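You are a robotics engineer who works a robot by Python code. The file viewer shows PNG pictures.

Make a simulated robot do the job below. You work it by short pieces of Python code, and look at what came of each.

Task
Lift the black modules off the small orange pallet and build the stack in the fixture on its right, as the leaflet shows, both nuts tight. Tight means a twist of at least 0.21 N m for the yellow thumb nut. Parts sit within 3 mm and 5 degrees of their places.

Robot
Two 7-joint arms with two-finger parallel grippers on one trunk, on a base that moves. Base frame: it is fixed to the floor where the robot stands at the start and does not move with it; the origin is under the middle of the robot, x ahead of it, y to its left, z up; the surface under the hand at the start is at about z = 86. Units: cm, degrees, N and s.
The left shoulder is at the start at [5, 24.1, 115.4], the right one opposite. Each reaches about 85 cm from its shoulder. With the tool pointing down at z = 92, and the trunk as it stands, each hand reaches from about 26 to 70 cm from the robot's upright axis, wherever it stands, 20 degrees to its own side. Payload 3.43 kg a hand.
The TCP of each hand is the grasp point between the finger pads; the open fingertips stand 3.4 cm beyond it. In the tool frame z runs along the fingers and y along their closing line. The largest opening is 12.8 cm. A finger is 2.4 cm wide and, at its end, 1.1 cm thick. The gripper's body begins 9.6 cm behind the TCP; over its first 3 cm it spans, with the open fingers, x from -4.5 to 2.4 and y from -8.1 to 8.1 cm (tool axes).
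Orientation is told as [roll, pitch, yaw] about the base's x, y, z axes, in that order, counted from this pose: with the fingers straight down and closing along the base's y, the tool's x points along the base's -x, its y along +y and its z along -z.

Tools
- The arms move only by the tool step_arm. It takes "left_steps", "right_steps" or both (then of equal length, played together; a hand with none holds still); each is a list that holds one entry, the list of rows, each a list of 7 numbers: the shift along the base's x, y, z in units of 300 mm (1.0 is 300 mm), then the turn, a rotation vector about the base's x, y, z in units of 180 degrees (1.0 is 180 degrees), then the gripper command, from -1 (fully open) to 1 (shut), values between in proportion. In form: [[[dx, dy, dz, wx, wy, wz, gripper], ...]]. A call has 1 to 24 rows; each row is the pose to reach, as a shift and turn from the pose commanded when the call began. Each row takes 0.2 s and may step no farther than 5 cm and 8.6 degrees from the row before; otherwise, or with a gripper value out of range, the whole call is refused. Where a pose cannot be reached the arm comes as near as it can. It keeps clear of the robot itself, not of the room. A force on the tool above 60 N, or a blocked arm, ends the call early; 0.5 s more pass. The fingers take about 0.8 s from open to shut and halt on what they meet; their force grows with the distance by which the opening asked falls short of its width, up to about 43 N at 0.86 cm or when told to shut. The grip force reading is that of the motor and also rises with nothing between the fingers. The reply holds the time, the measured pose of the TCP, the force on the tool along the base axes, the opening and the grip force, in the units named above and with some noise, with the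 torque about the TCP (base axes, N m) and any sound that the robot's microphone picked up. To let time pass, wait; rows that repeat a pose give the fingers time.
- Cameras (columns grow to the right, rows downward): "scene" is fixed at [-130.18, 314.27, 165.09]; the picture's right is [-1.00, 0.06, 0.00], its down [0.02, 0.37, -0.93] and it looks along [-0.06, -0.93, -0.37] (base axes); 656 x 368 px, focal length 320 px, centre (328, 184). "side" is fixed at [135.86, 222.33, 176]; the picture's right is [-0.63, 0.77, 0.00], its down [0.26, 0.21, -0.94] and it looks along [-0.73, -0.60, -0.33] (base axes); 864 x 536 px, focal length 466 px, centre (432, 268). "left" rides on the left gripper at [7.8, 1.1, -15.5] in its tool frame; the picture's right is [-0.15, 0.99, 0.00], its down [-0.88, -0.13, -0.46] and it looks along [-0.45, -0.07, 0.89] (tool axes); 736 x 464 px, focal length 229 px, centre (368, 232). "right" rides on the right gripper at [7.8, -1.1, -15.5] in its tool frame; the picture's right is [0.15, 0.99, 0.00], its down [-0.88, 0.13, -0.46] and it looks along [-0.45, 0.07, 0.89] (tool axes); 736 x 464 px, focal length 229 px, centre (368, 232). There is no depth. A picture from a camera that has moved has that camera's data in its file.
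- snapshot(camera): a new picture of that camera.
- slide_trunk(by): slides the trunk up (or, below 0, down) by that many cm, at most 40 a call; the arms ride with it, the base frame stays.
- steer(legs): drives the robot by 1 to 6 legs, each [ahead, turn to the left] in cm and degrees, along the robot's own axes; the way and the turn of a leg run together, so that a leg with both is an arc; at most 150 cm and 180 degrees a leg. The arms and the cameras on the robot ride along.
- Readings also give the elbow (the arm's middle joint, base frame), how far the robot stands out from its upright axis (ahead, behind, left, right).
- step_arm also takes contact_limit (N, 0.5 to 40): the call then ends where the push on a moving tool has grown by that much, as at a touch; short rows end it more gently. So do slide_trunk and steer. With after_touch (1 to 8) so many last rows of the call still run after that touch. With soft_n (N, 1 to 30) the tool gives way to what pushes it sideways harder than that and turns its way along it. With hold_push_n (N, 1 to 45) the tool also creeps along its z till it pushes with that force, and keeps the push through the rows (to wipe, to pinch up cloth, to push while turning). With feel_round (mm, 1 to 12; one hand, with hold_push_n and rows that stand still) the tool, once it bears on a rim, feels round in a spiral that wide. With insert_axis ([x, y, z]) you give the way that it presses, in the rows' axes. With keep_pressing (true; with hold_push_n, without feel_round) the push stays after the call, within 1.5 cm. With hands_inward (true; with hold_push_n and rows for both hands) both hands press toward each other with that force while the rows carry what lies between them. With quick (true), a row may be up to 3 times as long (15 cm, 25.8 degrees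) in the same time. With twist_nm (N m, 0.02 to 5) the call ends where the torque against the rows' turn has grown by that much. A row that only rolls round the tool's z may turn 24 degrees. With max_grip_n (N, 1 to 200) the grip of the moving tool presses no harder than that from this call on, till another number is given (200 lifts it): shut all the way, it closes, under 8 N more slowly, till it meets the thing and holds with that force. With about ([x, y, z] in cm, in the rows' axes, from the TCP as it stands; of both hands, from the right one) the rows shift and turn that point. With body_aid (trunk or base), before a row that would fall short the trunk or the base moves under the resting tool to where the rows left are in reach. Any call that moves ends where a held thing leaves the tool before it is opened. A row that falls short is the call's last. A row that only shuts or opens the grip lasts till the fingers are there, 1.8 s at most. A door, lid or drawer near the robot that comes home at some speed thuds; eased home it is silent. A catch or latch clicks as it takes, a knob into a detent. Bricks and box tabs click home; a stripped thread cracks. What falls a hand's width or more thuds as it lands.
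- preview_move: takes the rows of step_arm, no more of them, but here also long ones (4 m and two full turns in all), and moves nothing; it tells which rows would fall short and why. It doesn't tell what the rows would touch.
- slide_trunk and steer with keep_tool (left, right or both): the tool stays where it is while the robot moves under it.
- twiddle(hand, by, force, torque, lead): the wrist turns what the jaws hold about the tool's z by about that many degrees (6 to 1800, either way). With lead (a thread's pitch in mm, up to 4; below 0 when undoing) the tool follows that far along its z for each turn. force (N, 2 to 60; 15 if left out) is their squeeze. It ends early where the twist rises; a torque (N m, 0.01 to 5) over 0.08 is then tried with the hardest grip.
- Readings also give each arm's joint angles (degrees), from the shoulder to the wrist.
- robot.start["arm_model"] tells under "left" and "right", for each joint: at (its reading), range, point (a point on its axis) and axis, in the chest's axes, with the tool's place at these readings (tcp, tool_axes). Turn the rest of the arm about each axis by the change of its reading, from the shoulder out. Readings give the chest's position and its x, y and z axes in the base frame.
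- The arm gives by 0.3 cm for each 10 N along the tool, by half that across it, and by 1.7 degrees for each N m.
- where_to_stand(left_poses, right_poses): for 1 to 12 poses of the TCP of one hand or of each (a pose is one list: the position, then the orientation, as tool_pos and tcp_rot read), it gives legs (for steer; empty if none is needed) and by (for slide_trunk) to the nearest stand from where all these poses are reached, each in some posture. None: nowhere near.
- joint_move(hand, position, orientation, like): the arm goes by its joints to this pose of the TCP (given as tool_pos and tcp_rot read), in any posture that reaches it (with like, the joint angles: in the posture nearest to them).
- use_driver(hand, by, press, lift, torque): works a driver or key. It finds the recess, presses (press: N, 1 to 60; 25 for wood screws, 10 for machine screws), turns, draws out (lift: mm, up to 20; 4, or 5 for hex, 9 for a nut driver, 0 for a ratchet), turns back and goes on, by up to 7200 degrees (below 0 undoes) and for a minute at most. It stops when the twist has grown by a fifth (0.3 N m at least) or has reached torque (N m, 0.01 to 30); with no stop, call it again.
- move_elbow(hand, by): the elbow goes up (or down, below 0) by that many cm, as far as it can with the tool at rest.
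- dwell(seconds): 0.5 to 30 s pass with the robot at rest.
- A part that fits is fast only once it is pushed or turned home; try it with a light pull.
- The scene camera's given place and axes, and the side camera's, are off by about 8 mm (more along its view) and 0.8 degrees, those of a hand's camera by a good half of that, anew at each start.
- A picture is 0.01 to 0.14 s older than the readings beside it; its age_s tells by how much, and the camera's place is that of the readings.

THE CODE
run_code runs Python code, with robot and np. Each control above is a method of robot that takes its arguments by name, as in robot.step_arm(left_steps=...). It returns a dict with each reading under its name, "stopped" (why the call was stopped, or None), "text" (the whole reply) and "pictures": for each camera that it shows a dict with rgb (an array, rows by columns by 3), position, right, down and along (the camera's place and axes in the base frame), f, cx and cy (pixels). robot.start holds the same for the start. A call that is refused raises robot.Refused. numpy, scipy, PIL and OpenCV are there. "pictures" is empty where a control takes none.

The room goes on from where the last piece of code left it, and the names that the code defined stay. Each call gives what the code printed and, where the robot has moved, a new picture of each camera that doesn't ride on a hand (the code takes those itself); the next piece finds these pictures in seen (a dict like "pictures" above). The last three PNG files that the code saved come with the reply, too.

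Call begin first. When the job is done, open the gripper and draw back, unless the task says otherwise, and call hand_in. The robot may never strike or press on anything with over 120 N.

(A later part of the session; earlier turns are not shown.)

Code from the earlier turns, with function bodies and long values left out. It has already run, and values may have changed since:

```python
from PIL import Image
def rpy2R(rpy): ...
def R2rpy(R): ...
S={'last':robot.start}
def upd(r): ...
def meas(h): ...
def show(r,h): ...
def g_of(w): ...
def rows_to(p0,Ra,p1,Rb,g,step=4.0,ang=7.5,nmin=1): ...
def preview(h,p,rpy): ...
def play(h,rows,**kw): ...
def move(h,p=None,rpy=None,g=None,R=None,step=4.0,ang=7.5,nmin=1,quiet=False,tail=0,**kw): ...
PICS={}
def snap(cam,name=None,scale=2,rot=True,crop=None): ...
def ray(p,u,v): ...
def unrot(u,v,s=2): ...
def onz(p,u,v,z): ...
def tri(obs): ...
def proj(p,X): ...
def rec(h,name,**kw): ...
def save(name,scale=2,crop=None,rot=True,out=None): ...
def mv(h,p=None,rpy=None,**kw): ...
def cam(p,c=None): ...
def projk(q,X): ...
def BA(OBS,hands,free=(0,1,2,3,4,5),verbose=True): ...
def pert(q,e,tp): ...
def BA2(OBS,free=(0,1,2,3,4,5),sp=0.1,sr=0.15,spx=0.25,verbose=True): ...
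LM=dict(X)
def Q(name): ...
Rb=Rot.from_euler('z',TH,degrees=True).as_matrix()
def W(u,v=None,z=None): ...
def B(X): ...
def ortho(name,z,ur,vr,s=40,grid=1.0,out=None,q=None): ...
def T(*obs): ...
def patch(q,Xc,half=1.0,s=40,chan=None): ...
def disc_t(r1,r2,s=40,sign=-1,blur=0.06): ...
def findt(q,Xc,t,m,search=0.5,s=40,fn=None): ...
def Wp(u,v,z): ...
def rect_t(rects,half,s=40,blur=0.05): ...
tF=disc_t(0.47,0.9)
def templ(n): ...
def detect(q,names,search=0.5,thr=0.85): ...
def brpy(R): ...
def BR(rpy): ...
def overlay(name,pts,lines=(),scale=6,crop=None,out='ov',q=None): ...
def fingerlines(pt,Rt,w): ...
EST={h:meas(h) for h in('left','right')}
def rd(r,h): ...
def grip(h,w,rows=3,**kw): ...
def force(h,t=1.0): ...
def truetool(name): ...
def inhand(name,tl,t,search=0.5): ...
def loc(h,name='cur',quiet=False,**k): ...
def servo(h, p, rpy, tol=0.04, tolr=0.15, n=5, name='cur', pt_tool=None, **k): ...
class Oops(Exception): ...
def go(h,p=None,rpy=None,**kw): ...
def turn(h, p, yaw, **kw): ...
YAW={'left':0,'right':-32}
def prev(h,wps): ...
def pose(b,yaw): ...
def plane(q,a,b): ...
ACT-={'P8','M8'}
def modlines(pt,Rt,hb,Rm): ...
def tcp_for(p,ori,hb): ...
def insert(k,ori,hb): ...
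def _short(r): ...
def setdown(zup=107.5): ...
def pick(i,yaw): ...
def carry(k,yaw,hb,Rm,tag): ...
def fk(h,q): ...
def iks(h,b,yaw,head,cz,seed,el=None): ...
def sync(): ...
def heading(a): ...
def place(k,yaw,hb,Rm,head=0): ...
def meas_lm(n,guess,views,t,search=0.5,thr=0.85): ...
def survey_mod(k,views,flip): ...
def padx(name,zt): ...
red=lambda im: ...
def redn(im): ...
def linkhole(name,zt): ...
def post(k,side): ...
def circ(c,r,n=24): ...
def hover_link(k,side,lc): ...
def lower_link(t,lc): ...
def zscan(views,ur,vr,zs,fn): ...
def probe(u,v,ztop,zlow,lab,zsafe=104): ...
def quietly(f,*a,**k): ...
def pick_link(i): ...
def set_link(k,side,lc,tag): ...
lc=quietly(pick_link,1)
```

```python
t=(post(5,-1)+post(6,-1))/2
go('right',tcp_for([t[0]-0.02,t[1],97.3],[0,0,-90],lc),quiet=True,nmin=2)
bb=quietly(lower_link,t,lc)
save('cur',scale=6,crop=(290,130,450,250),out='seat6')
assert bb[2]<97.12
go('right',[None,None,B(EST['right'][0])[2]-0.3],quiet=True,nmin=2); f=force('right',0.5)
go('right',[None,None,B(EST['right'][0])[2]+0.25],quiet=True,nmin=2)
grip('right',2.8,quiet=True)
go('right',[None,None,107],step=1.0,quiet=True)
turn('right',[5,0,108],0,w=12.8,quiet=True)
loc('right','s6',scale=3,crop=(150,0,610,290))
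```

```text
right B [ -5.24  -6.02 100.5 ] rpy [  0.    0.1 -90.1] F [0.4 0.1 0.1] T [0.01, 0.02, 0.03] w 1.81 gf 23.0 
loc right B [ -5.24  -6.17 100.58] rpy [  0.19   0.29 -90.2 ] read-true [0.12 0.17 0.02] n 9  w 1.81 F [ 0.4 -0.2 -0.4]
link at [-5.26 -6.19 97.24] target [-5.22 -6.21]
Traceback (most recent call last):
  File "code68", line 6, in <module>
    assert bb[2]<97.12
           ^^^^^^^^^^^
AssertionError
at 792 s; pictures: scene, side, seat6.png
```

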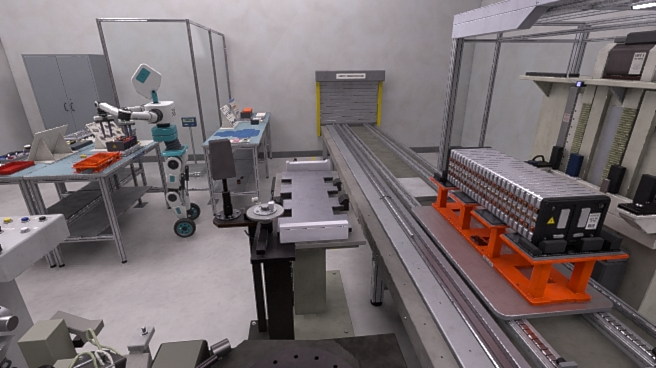

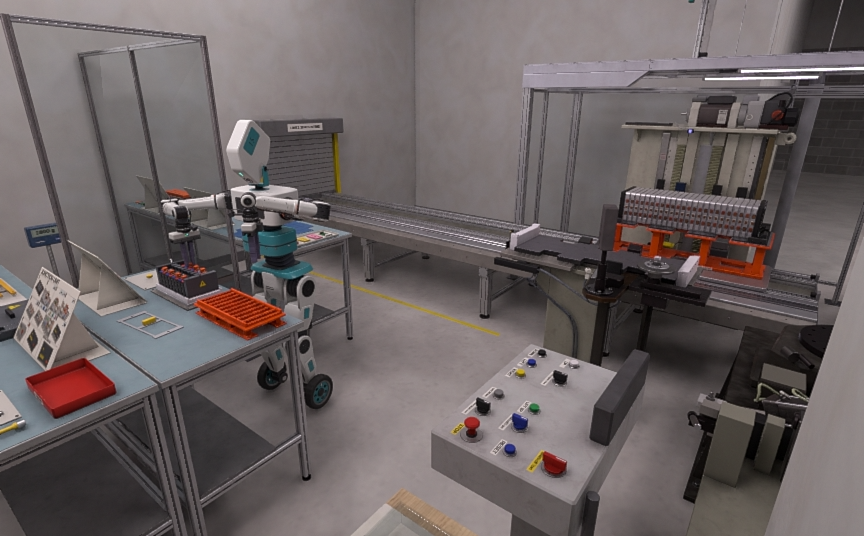

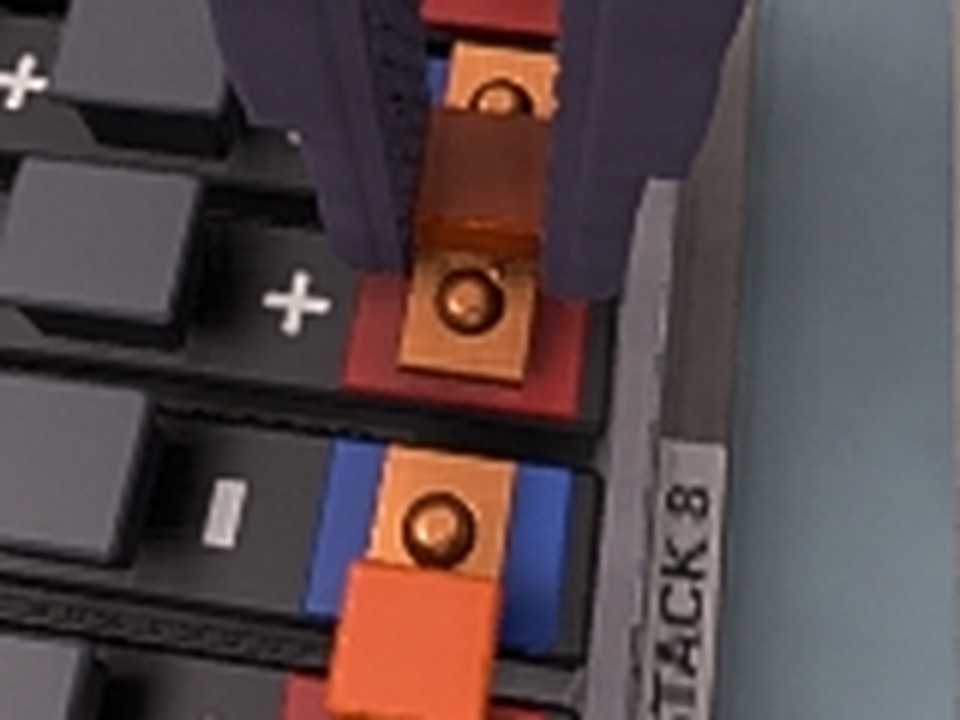

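```python
z0=B(EST['right'][0])[2]
for dz_ in(0.15,0.3,0.45,0.6):
    go('right',[None,None,z0-dz_],quiet=True,nmin=2); f=force('right',0.5)
    if f[2]>6: break
loc('right',out=False); pt,Rt=EST['right']; print(B(pt+Rt@lc).round(2), S['last']['chest position'],S['last']['trunk travel left (down, up)'],S['last']['right_joint angles'])
save('cur',scale=6,crop=(290,130,450,250),out='seat6')
```

```text
right dwell B [ -5.21  -6.02 100.47] rpy [  0.    0.1 -90.1] F [-0.  -0.2 -0.2] T [0.01, -0.02, -0.03] w 1.81 gf 23.4
right dwell B [ -5.09  -6.16 100.32] rpy [  0.1   0.1 -90.1] F [0.1 0.4 1. ] T [-0.04, 0.01, -0.01] w 1.81 gf 22.9
right dwell B [ -5.09  -6.16 100.32] rpy [  0.1   0.1 -90.1] F [-0.2 -0.2  5. ] T [0.02, 0.03, -0.01] w 1.81 gf 23.8
right dwell B [ -5.09  -6.15 100.32] rpy [  0.1   0.1 -90.1] F [-0.2 -0.4  6.8] T [-0.03, 0.06, 0.02] w 1.81 gf 23.2
loc right B [ -5.22  -6.14 100.31] rpy [  0.09   0.25 -90.22] read-true [ 0.13 -0.01  0.01] n 8  w 1.81 F [-0.1 -0.8  7.2]
[-5.24 -6.16 96.98] [0.06, -0.09, 123.18] [-40.4, -0.3] [84.9, 45.2, -82.5, 115.1, -91.7, 94.8, -12.1]
at 797 s; pictures: scene, side, seat6.png
```

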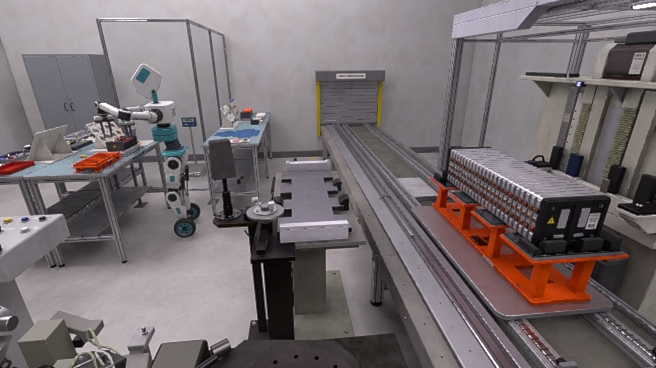

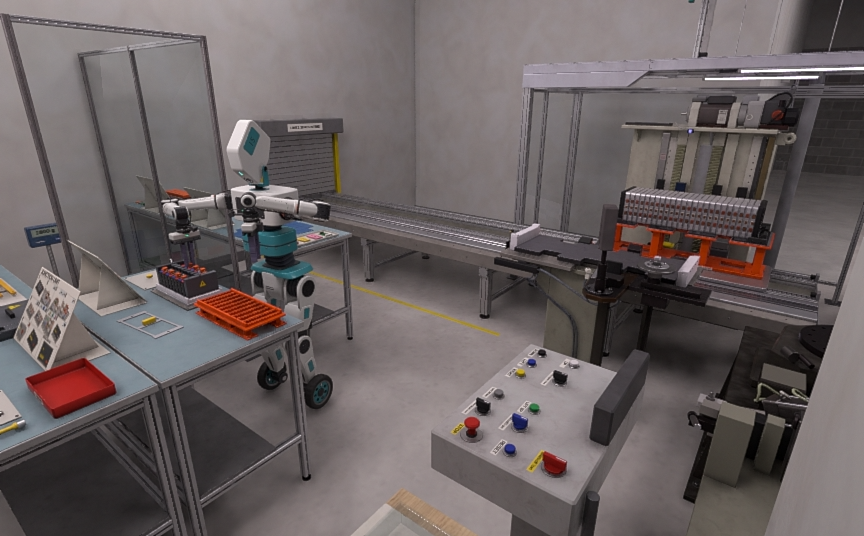

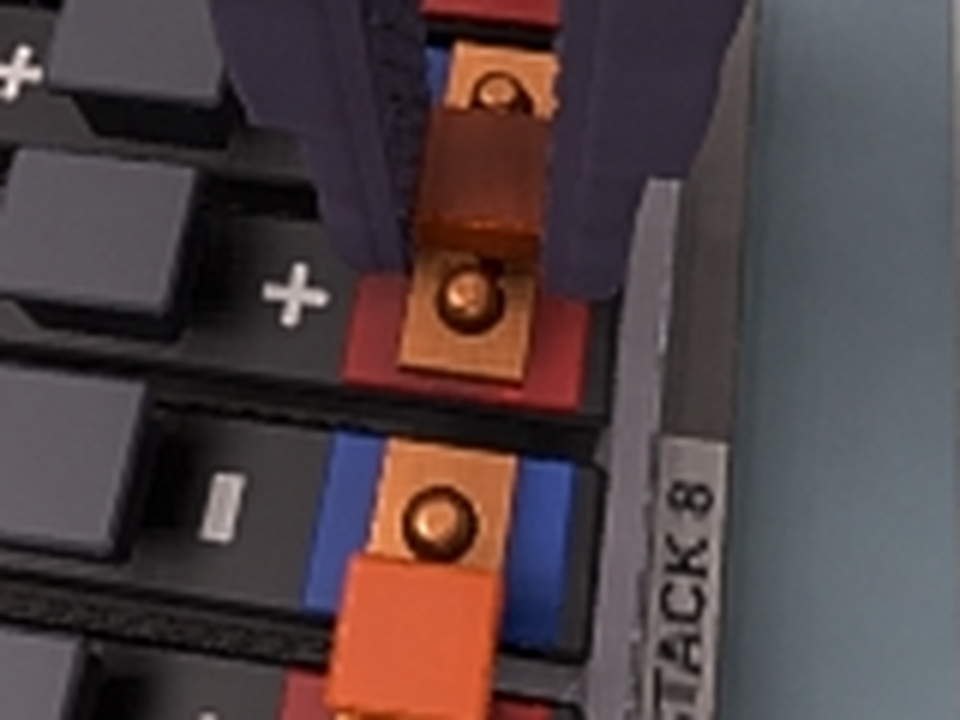

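```python
go('right',[None,None,B(EST['right'][0])[2]+0.3],quiet=True,nmin=2)
grip('right',2.8,quiet=True)
go('right',[None,None,107],step=1.0,quiet=True)
turn('right',[5,0,108],0,w=12.8,quiet=True)
loc('right','s6',scale=3,crop=(150,0,610,290))
turn('right',[-8,-26,110],-60,quiet=True)
FC=(B(LM['FL'])+B(LM['FR']))/2; d=B(LM['FL'])-B(LM['FR']); FA=np.degrees(np.arctan2(-d[0],d[1])); print(FC,FA,np.linalg.norm(d),W(FC))
print(robot.where_to_stand(left_poses=[pose([FC[0],FC[1],89.3],FA),pose([FC[0],FC[1],100],FA)])['text'])
print(S['last']['robot x, y, heading'],S['last']['left_joint angles'],rd(S['last'],'left'))
for cz in(123,115,108):
  for fw in(0,5,8):
    print(cz,fw,*iks('left',[FC[0]-fw,FC[1],89.3],FA,0,cz,np.array([90,20,-90,40,-70,80,-120.]),el=(113-cz)/2))
```

```text
loc right B [  4.93   0.06 107.72] rpy [ 0.03  0.08 -0.06] read-true [0.01 0.11 0.04] n 23 ACDG w 12.82 F [-0.  -0.1 -0.1]
[26.82849017 19.02920834 85.43960398] 6.063777517664683 27.458224108398834 [73.99263951 16.19779009 85.43960398]
legs: [[7.5, 0.0], [0.0, -60.0]]
by: 0.0
[0.24, 0.1, 9.8] [112.1, 65.4, -93.6, 109.7, -75.8, 102.4, -12.3] B [-12.05  42.78 111.91] rpy [ -0.3  -0.1 130.2] F [ 0.8  0.3 -0.4] T [-0.01, 0.0, 0.0] w 3.66 gf 0.1
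123 0 [  81.   -3.  -96.    8.  -86.   68. -161.] 5.98 [35. 21. -5.]
123 5 [  81.   -3.  -95.    8.  -87.   75. -161.] 2.73 [35. 20. -5.]
123 8 [  82.   -4. -106.    8.  -76.   78. -161.] 0.81 [35. 20. -5.]
115 0 [  88.   -3.  -95.    8.  -86.   76. -162.] 5.43 [36. 21. -1.]
115 5 [  89.   -4. -104.    8.  -77.   82. -161.] 2.21 [36. 20. -1.]
115 8 [  91.   -6. -147.    8.  -33.   84. -162.] 0.29 [36. 20. -1.]
108 0 [  94.   -3.  -96.    8.  -84.   82. -162.] 5.5 [36. 21.  2.]
108 5 [  95.   -3.  -94.    8.  -86.   89. -161.] 2.31 [36. 20.  2.]
108 8 [  95.   -4. -103.    8.  -76.   93. -161.] 0.4 [36. 20.  2.]
at 806 s; pictures: scene, side, s6.png
```

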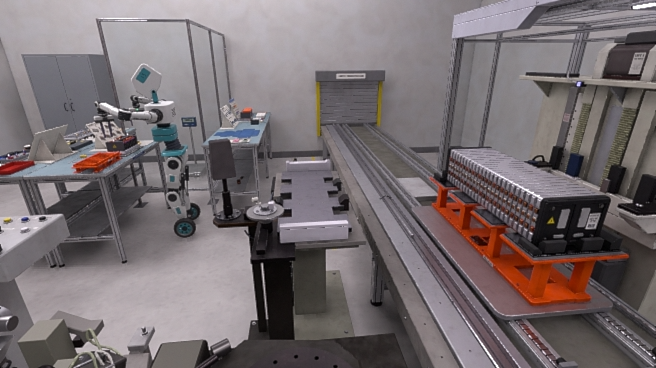

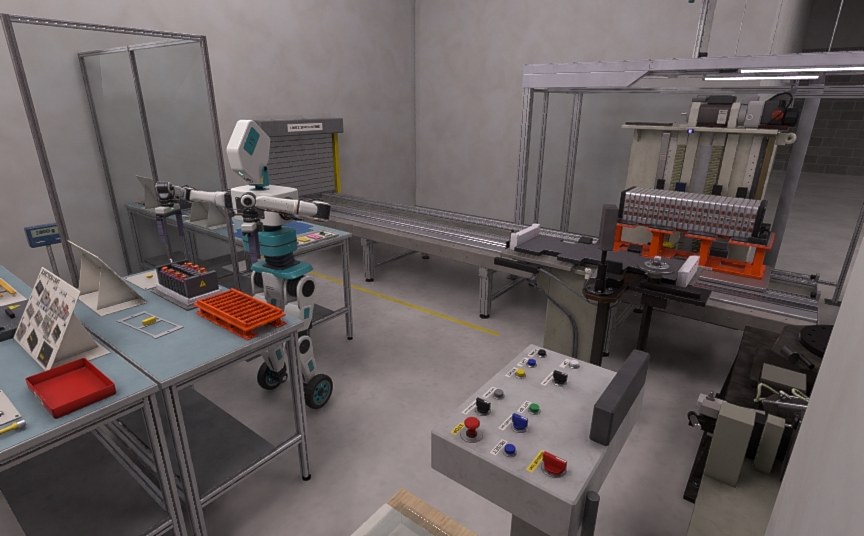

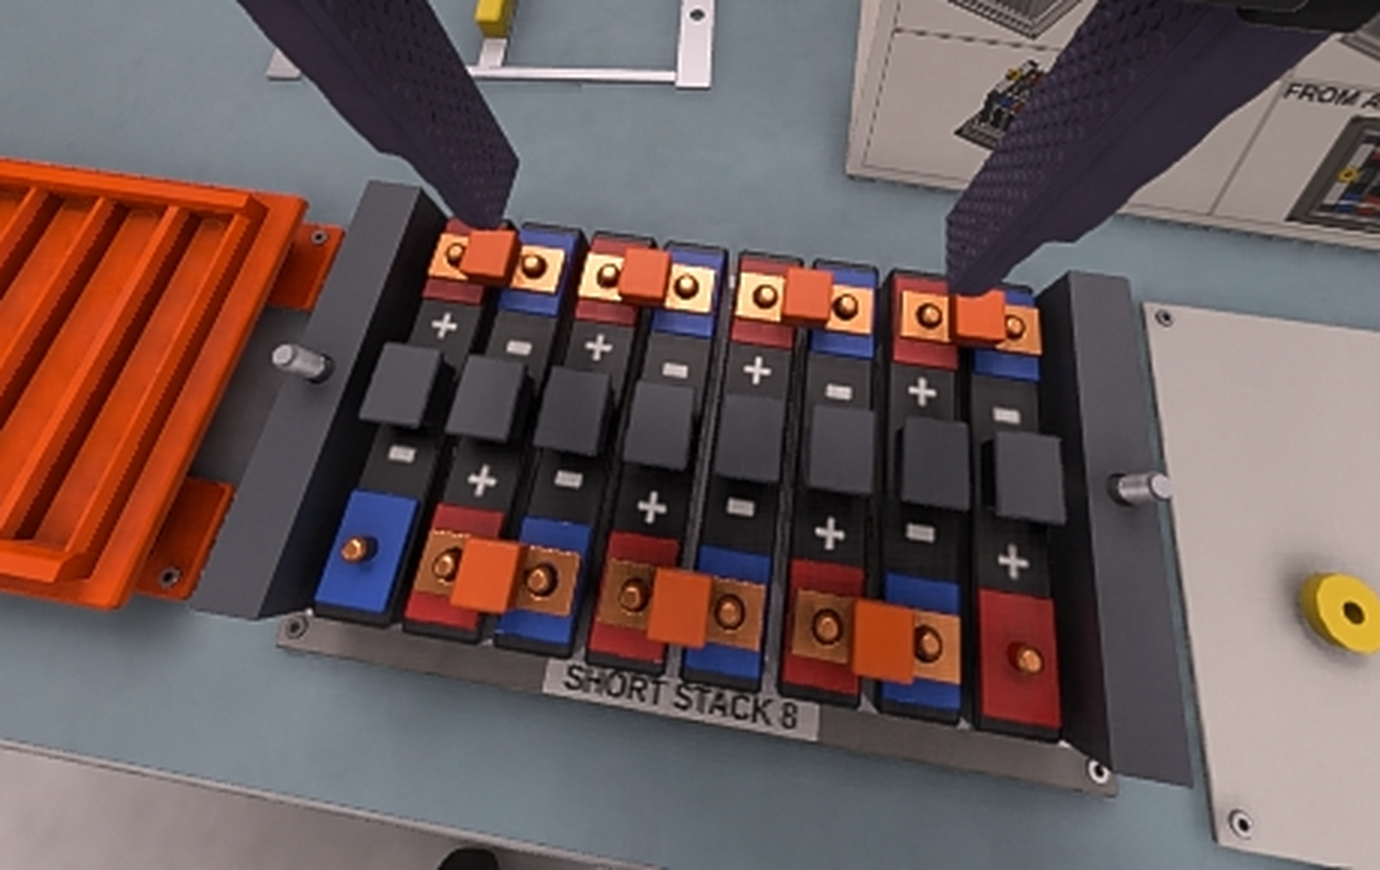

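```python
Image.fromarray(seen['scene']['rgb']).crop((90,50,230,250)).resize((980,1400),Image.LANCZOS).save('b.png')
sc=seen['scene']
def ony(p,u,v,y):
    o,d=ray(p,u,v); return (o+d*(y-o[1])/d[1]).round(1)
print('bolt',tri([(Q('after2'),*unrot(60,469)),(Q('after1'),*unrot(30,529))]))
for z in(95,100,105): print('waist',onz(Q('after2'),*unrot(152,450),z).round(1))
for z in(75,80,85): print('hip',onz(Q('after2'),*unrot(272,495),z).round(1), onz(Q('after2'),*unrot(333,655),z-10).round(1))
for z in(35,45): print('knee',onz(Q('after2'),*unrot(522,600),z).round(1))
print(ony(sc,152.6,140,15),ony(sc,157,200,15))
for cz in(123,118):
  for hd,fw in((-22,4),(-22,6),(-30,4),(-30,6)):
    sh=fw*np.array([np.cos(np.radians(hd)),np.sin(np.radians(hd)),0])@Rb
    print(cz,hd,fw,*iks('left',np.array([FC[0],FC[1],89.3])-sh,FA,hd,cz,np.array([90,20,-90,40,-70,80,-120.]),el=(113-cz)/2), *iks('left',np.array([FC[0],FC[1],106])-sh,FA,hd,cz,np.array([90,20,-90,40,-70,80,-120.]),el=(130-cz)/2))
```

```text
bolt (array([ 14.5018084 ,   7.62804327, 102.86449046]), array([0.13, 0.13]))
waist [ 7.4 14.1 95. ]
waist [ 14.3  10.4 100. ]
waist [ 21.3   6.7 105. ]
hip [-3.8 20.8 75. ] [ 0.   4.1 65. ]
hip [ 1.4 18.  80. ] [ 4.   3.1 70. ]
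hip [ 6.6 15.1 85. ] [ 8.   2.2 75. ]
knee [ 8.6 15.4 35. ]
knee [12.9 12.9 45. ]
[12.8 15.  94.4] [20.4 15.  33.8]
123 -22 4 [  78.   42.  -87.   47.  -93.   80. -145.] 0.0 [29. 43. -5.] [  99.   43.  -94.   50.  -86.   96. -144.] 0.0 [29. 44.  4.]
123 -22 6 [  77.   47.  -86.   56.  -94.   80. -141.] 0.0 [27. 45. -5.] [ 100.   48.  -94.   58.  -86.   96. -140.] 0.0 [27. 46.  4.]
123 -30 4 [  73.   58.  -81.   59.  -95.   81. -141.] 0.0 [22. 49. -5.] [ 102.   59.  -98.   61.  -86.   96. -140.] 0.0 [22. 50.  3.]
123 -30 6 [  71.   62.  -79.   66.  -96.   81. -139.] 0.0 [20. 51. -5.] [ 104.   64.  -99.   68.  -86.   96. -138.] 0.0 [20. 51.  4.]
118 -22 4 [  84.   44.  -88.   50.  -92.   85. -143.] 0.0 [29. 44. -2.] [ 105.   41.  -96.   45.  -85.  100. -146.] 0.0 [29. 43.  6.]
118 -22 6 [  83.   49.  -88.   59.  -92.   85. -140.] 0.0 [27. 46. -2.] [ 106.   46.  -96.   55.  -84.  100. -142.] 0.0 [27. 45.  6.]
118 -30 4 [  81.   60.  -85.   62.  -92.   85. -140.] 0.0 [22. 50. -2.] [ 110.   57. -102.   58.  -84.  100. -142.] 0.0 [23. 49.  6.]
118 -30 6 [  80.   64.  -84.   69.  -93.   85. -138.] 0.0 [20. 51. -2.] [ 113.   61. -104.   65.  -83.  100. -139.] 0.0 [20. 50.  6.]
at 806 s; pictures: b.png
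```

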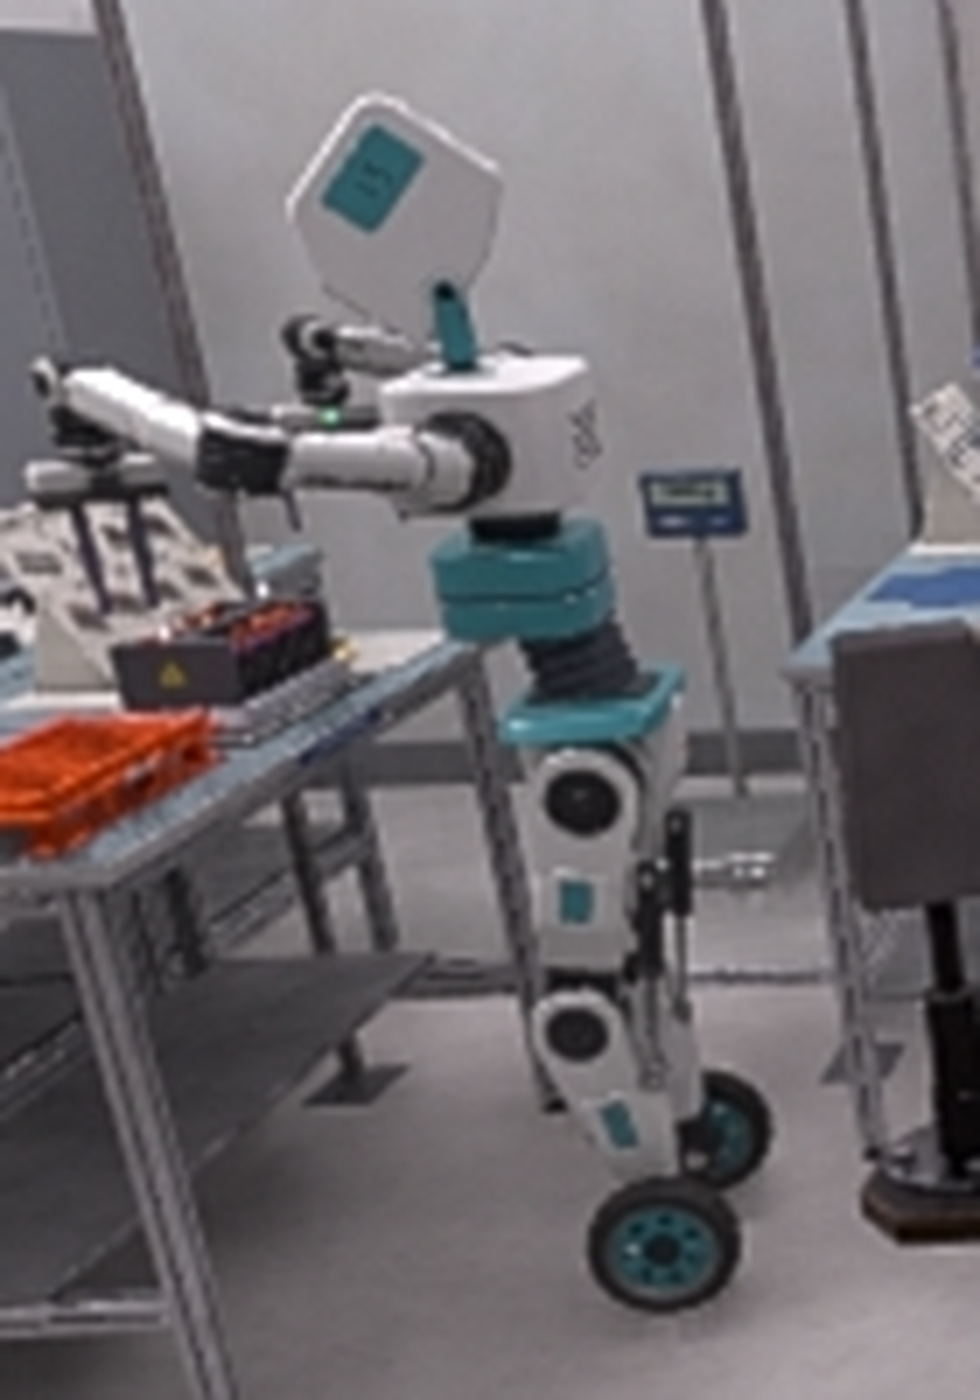

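```python
turn('right',B([38,-21,114]),-50,quiet=True)
turn('left',[-10,38,112],100,quiet=True)
heading(-22)
r=upd(robot.steer(legs=[[5,0]])); print(r['stopped'],r['robot x, y, heading'],r['right_elbow'],r['stands out']); sync()
r=upd(robot.slide_trunk(by=-3)); sync()
print(YAW,rd(S['last'],'left'))
turn('left',[14,19,108],FA+20,w=4.0,quiet=True)
turn('left',[FC[0],FC[1],102],FA,quiet=True)
loc('left','f1'); print(S['last']['left_joint angles'])
```

```text
base [0.09, -0.15, -22.3]
None [4.32, -2.0, -22.0] [2.95, -56.71, 126.93] [48.4, 28.0, 55.4, 57.9]
{'left': 67.9, 'right': np.float64(-82.1)} B [  5.86  11.25 108.89] rpy [ 0.1 -0.1 68. ] F [-0.3 -0.2  0.2] T [0.0, 0.01, 0.05] w 3.66 gf 0.1
loc left B [ 26.91  18.93 102.29] rpy [-0.06 -0.09  5.81] read-true [-0.02  0.32  0.02] n 3 F w 3.97 F [0.  0.1 0.3]
[96.9, 46.5, -92.0, 54.8, -87.9, 95.0, -141.8]
at 820 s; pictures: scene, side, f1.png
```

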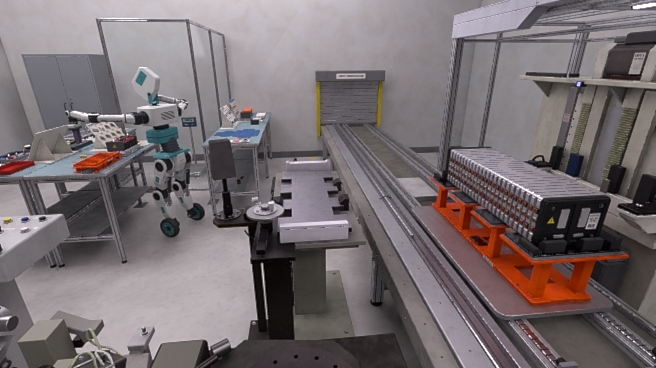

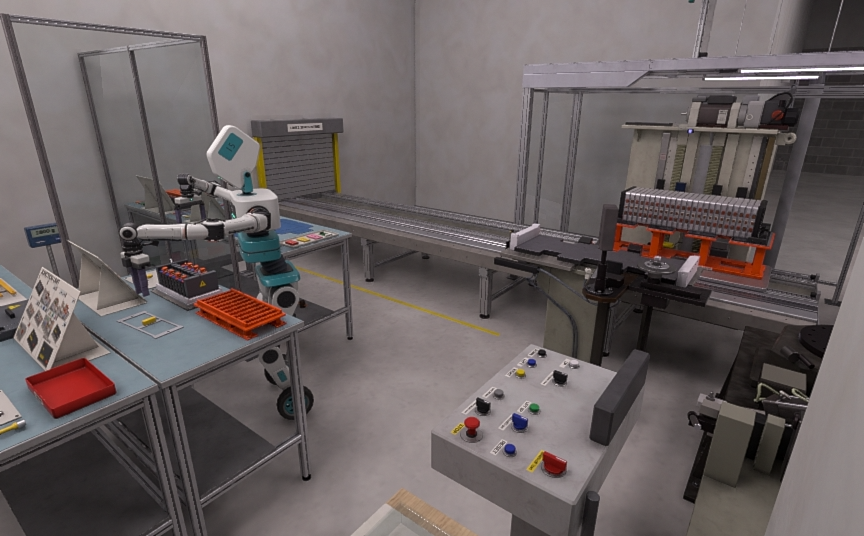

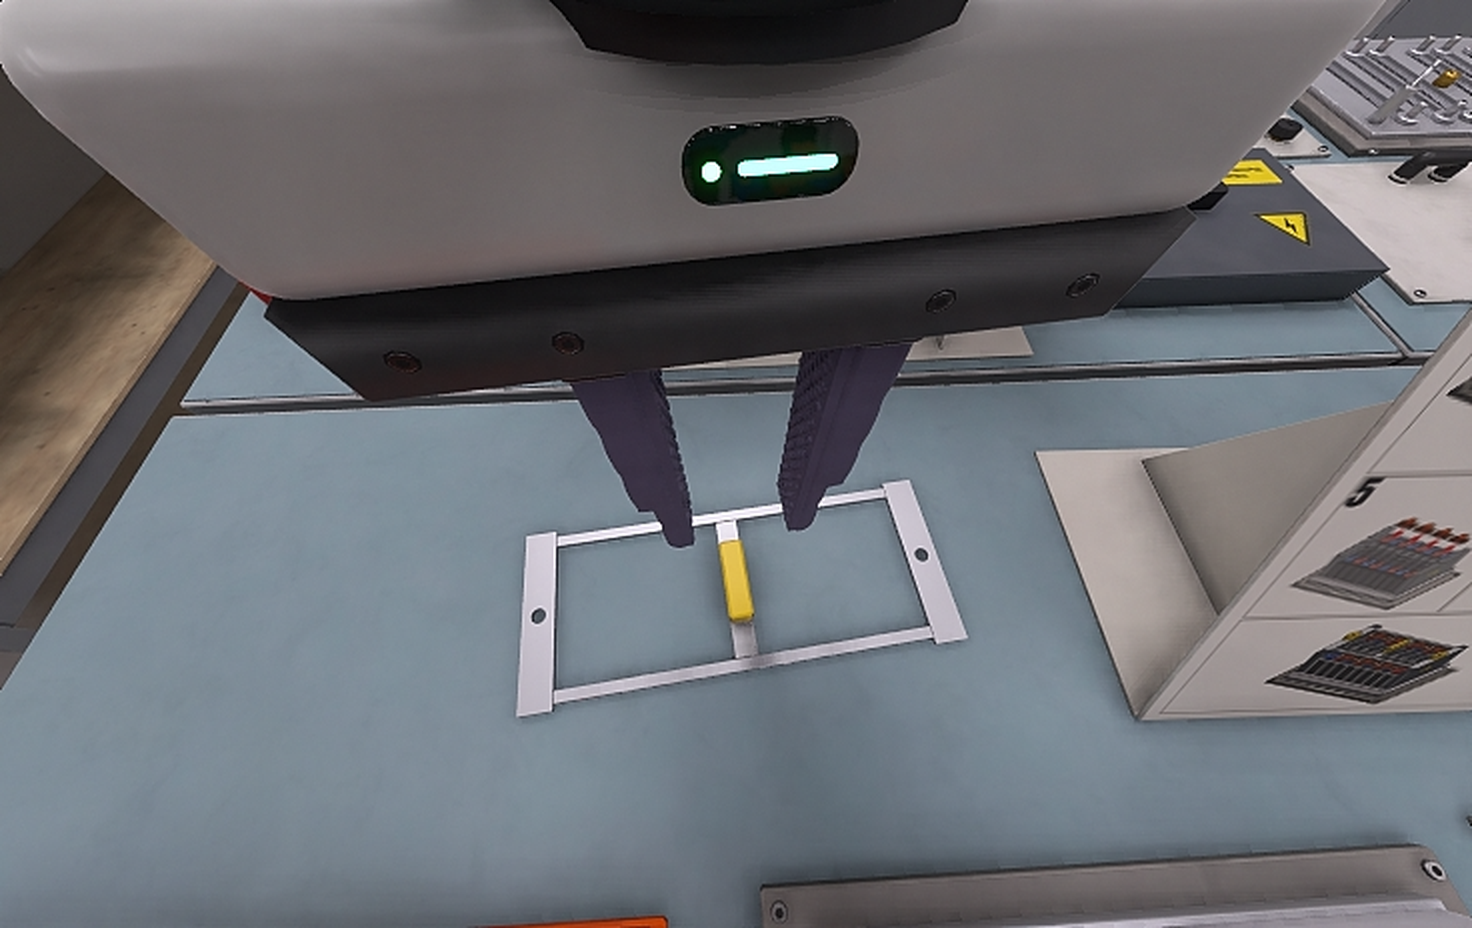

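```python
ori=[0,0,FA]
go('left',[FC[0],FC[1],95],ori,w=3.0,quiet=True)
servo('left',[FC[0],FC[1],92.5],ori,tolr=0.6,tol=0.1,n=3)
r=go('left',[FC[0],FC[1],89.2],step=0.4,contact_limit=3); assert not r['stopped']
loc('left','pre',out=False)
grip('left',0,rows=4); ACT-={'FL','FR'}
d=upd(robot.dwell(seconds=0.5))
loc('left','g0',names=['FL','FR','G','H','F'],scale=2)
def frameholes(name,zt):
    pt,Rt=PICS[name]['true']; q=Q(name); out=[]
    for s in(1,-1):
        f=findt(q,pt+Rt@np.array([0,13.73*s,zt]),*tF,search=0.6)
        out.append((Rt.T@(f[2]-pt)).round(3) if f else None); out.append(round(f[1],2) if f else 0)
    return out
zt=PICS['g0']['true'][0][2]-85.44; print(frameholes('g0',zt))
r=go('left',[None,None,92],step=0.4,contact_limit=8); force('left')
loc('left','g1',scale=2); print(frameholes('g1',zt))
```

```text
servo 0 err [ 0.07 -0.12  2.64] ang [ 0.03  0.01 -0.21]
  servo 1 err [-0.02 -0.06 -0.14] ang [ 0.01 -0.14 -0.27]
left B [26.76 19.22 89.26] rpy [ 0.  -0.2  5.9] F [-0.2  0.3  0.6] T [0.01, -0.01, -0.03] w 2.97 gf 0.1 | stop: None 
loc left B [26.82 18.99 89.16] rpy [-0.15 -0.11  5.77] read-true [-0.06  0.23  0.1 ] n 2  w 2.97 F [-0.3 -0.   0.1]
left B [26.76 19.24 89.26] rpy [ 0.  -0.1  6. ] F [0.1 0.3 0.2] T [0.06, -0.03, 0.08] w 1.50 gf 43.7 | stop: None 
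loc left B [26.82 19.05 89.16] rpy [-0.16 -0.11  5.99] read-true [-0.07  0.17  0.1 ] n 2  w 1.5 F [-0.2  0.5  0.2]
[array([ 0.007, 13.736,  3.721]), 0.95, array([  0.002, -13.718,   3.721]), 0.96]
left B [26.72 19.15 91.97] rpy [-0.1  0.   5.8] F [ 0.5  0.7 -1.3] T [0.05, 0.0, -0.02] w 1.50 gf 42.8 | stop: None 
left dwell B [26.72 19.15 91.96] rpy [0.  0.  5.9] F [-0.3  0.2 -1.1] T [-0.02, -0.01, -0.05] w 1.50 gf 42.4
loc left B [26.84 19.26 91.86] rpy [-0.05 -0.18  5.89] read-true [-0.12 -0.12  0.1 ] n 0  w 1.5 F [ 0.2  0.2 -1.4]
[array([-0.01 , 13.745,  3.721]), 0.89, array([  0.008, -13.732,   3.721]), 0.9]
at 831 s; pictures: scene, side, g0.png, g1.png
```

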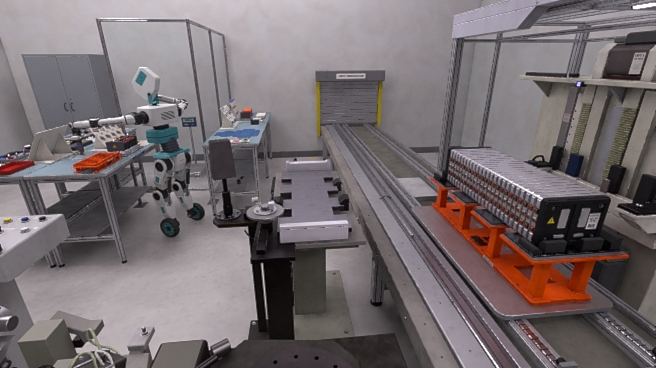

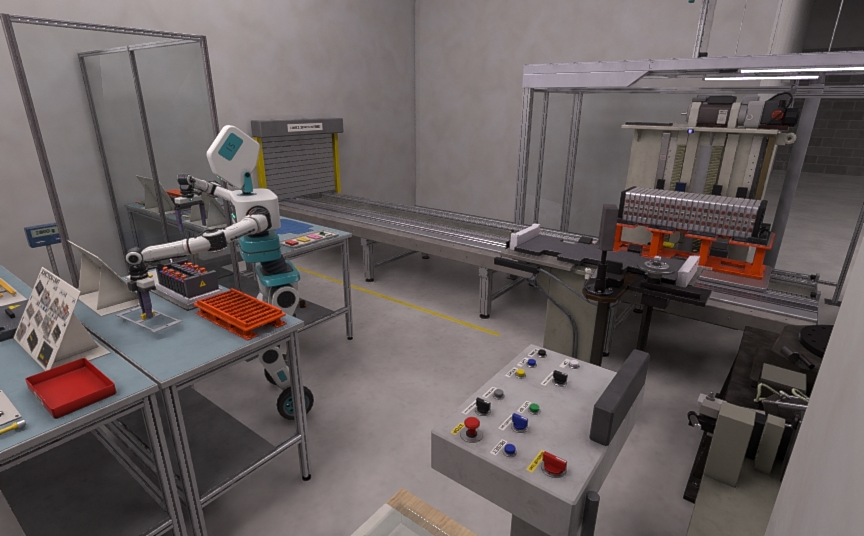

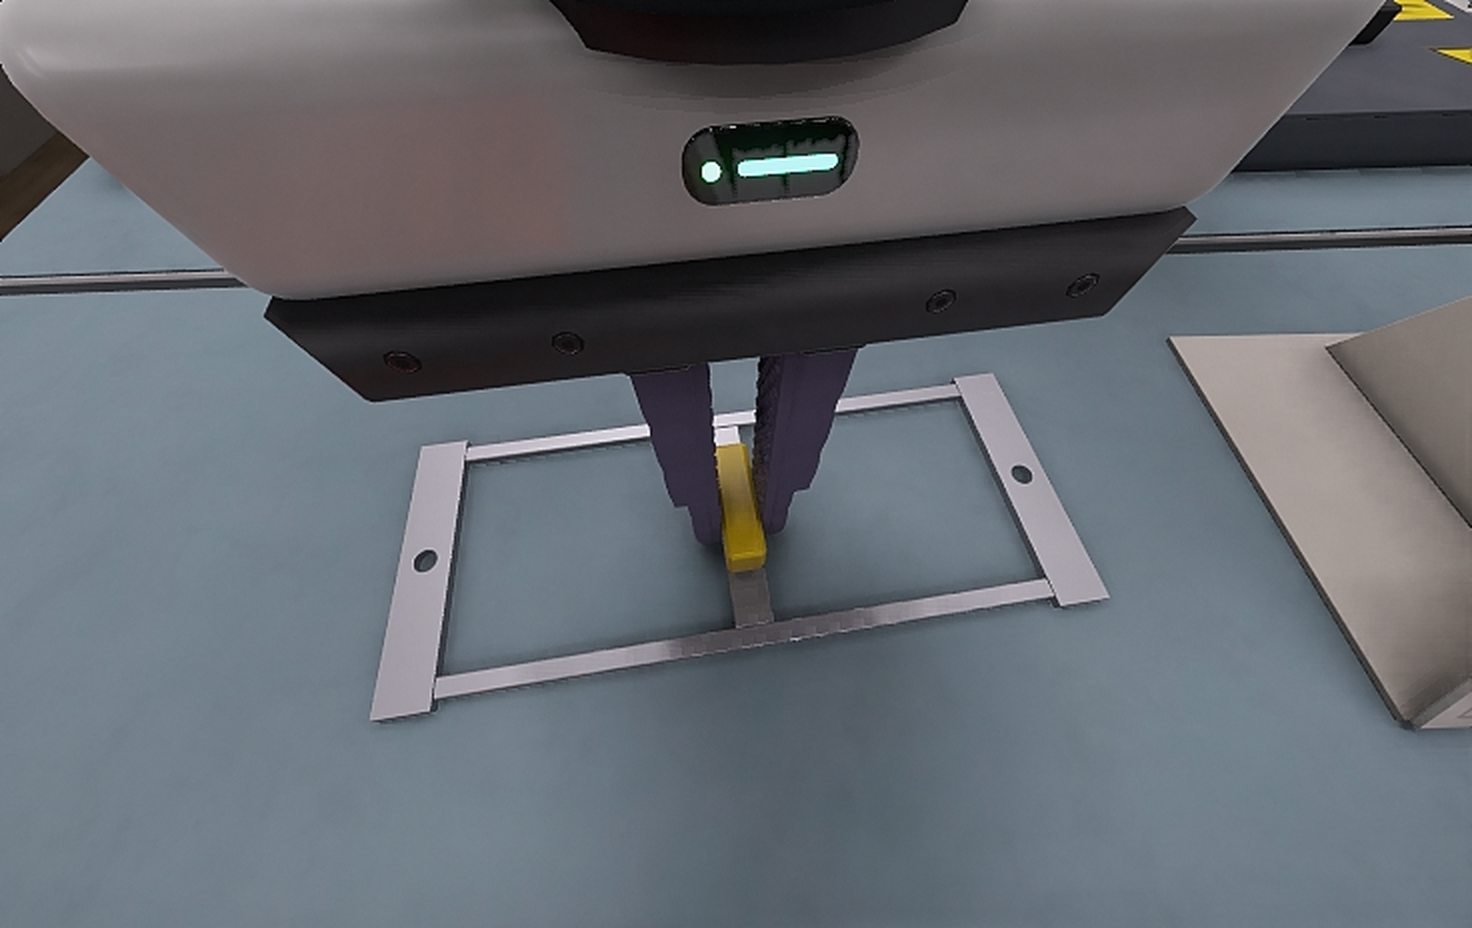

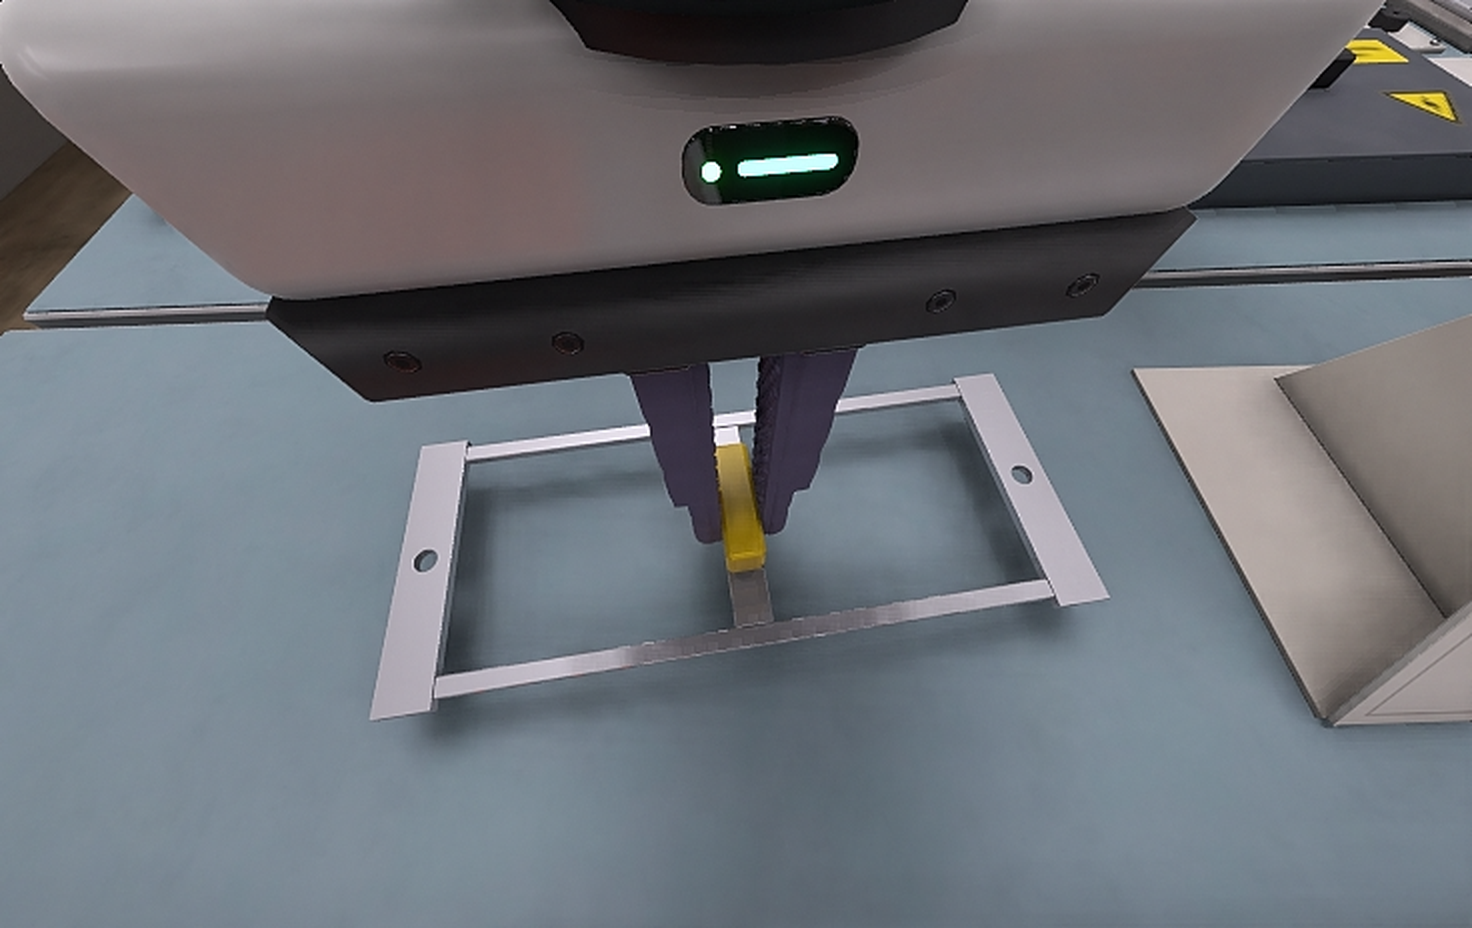

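```python
prev('left',[([FC[0],FC[1],108],[0,0,FA]),([6,12,108],[0,0,3]),([0,0,108],[0,0,0]),([0,0,102],[0,0,0])])
go('left',[FC[0]-2,FC[1],108],quiet=True,step=2)
go('left',[6,12,108],[0,0,3],quiet=True,step=2)
go('left',[0,0,108],[0,0,0],quiet=True,step=2); YAW['left']=0
fc=np.array([0,0.007,zt])
servo('left',[0.005,0.015,102.0],[-0.1,-0.1,0],pt_tool=fc,tolr=0.35,tol=0.06,n=5)
print(frameholes('cur',zt))
pt,Rt=EST['left']; print([B(pt+Rt@np.array([0,s*13.73,zt])).round(2) for s in(1,-1)], B(LM['RL']).round(2),B(LM['RR']).round(2))
save('cur')
```

```text
7 every row is in reach
  servo 0 err [-0.03 -0.13  2.4 ] ang [-0.05  0.22 -0.1 ]
  servo 1 err [-0.09 -0.03 -0.05] ang [-0.05  0.24 -0.09]
  servo 2 err [-0.02  0.02  0.01] ang [-0.04  0.19 -0.1 ]
[array([-0.032, 13.733,  3.721]), 0.97, array([  0.005, -13.778,   3.721]), 0.68]
[array([  0.01,  13.76, 101.98]), array([ -0.04, -13.7 , 102.04])] [  0.02  13.73 100.66] [ -0.01 -13.7  100.7 ]
at 841 s; pictures: scene, side, cur.png
```

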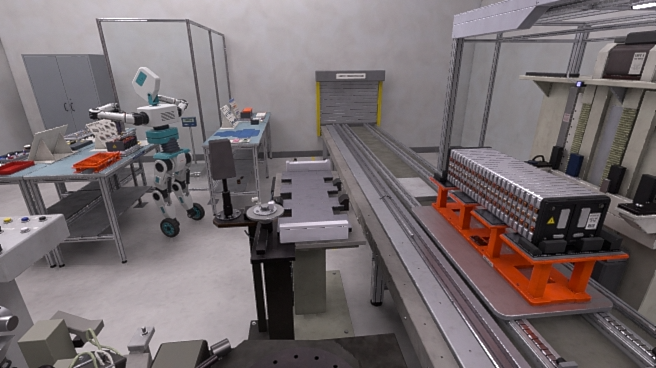

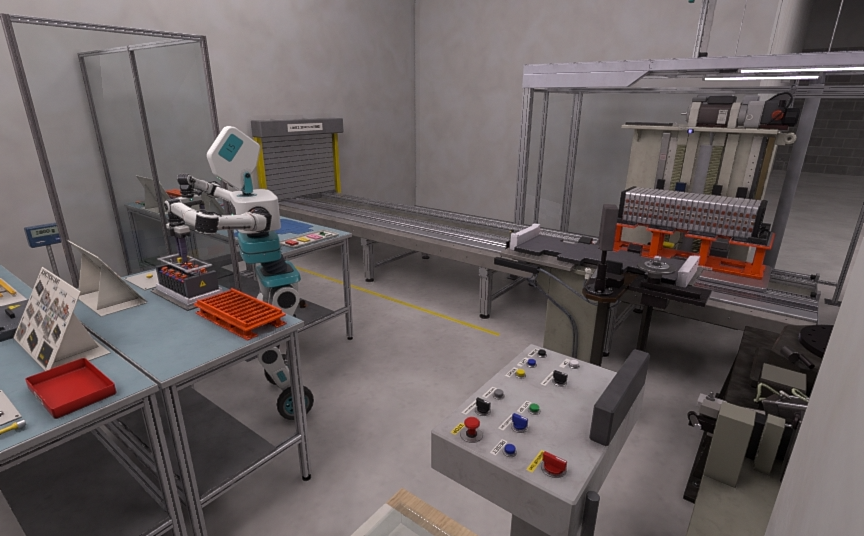

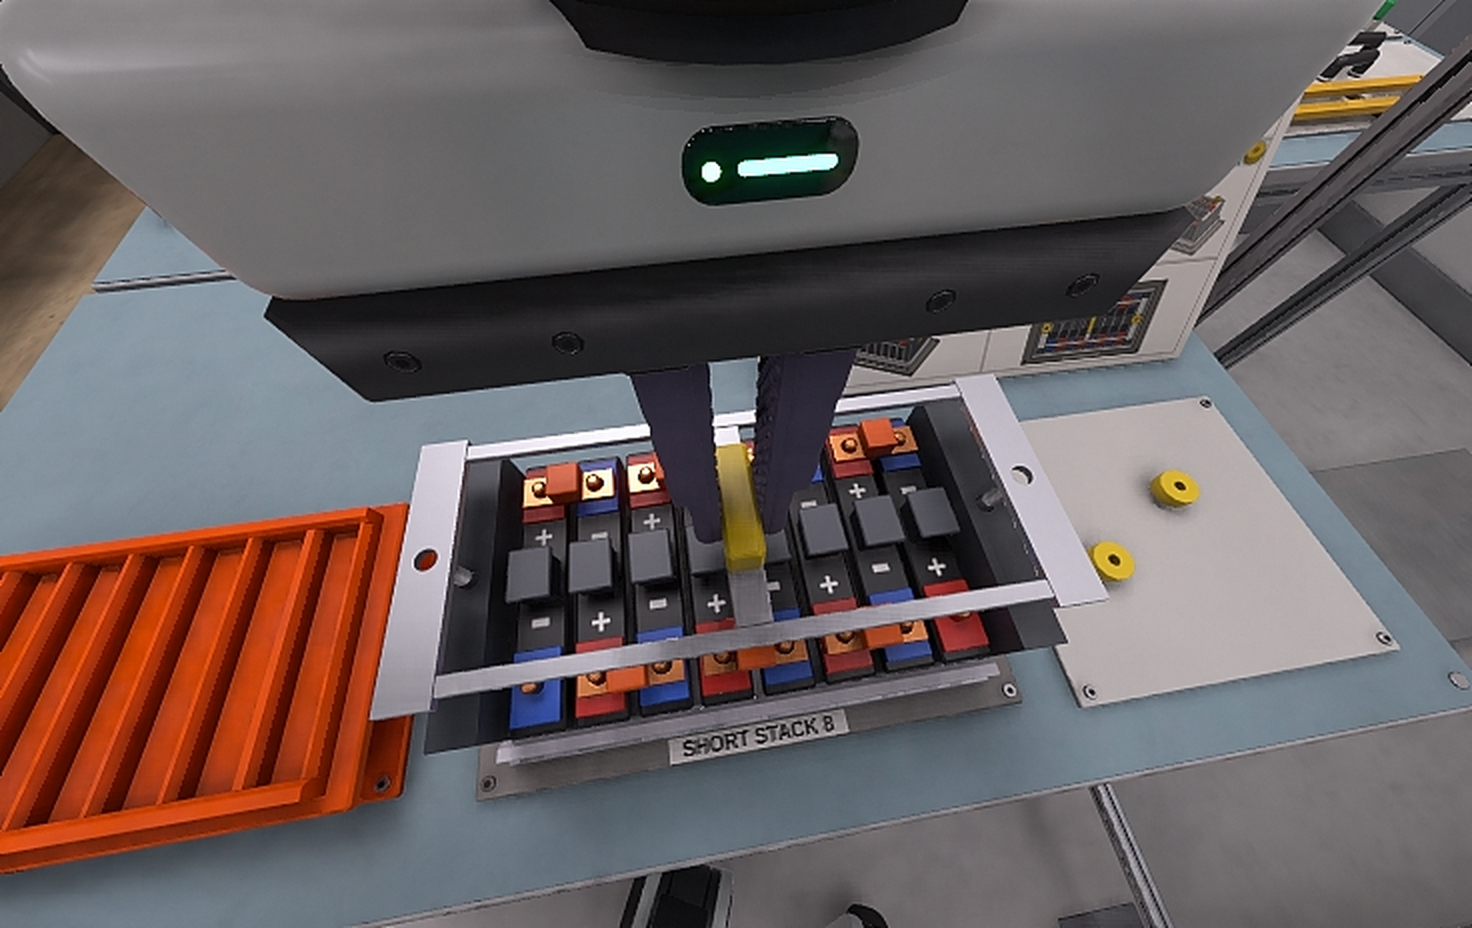

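```python
ori=[-0.1,-0.1,0]
r=quietly(go,'left',tcp_for([0.005,0.015,100.0],ori,fc),step=0.15,contact_limit=3)
loc('left',out=False); pt,Rt=EST['left']; print([B(pt+Rt@np.array([0,s*13.73,zt])).round(2) for s in(1,-1)])
if not r['stopped']:
    r=quietly(go,'left',tcp_for([0.005,0.015,98.0],ori,fc),step=0.15,contact_limit=4)
    loc('left',out=False); pt,Rt=EST['left']; print([B(pt+Rt@np.array([0,s*13.73,zt])).round(2) for s in(1,-1)])
save('cur',scale=3,crop=(140,50,580,300))
```

```text
left B [  0.04   0.01 103.9 ] rpy [ 0.   0.  -0.1] F [ 0.2  0.7 -1.3] T [-0.03, -0.01, 0.0] w 1.50 gf 42.6 
loc left B [  0.04  -0.04 103.78] rpy [-0.14  0.13 -0.09] read-true [-0.    0.06  0.12] n 17 ABDEG w 1.5 F [ 0.2 -0.4 -1.2]
[array([  0.05,  13.68, 100.03]), array([  0.01, -13.78, 100.09])]
left B [  0.16   0.17 102.6 ] rpy [ 0.   0.  -0.1] F [-0.1 -1.  -0.4] T [0.0, -0.09, 0.03] w 1.50 gf 42.3 
loc left B [  0.06   0.04 102.6 ] rpy [-0.06 -0.04 -0.03] read-true [ 0.1   0.12 -0.  ] n 18 ABDEG w 1.5 F [-0.4 -0.   0.3]
[array([ 0.07, 13.77, 98.87]), array([  0.06, -13.69,  98.9 ])]
at 848 s; pictures: scene, side, cur.png
```

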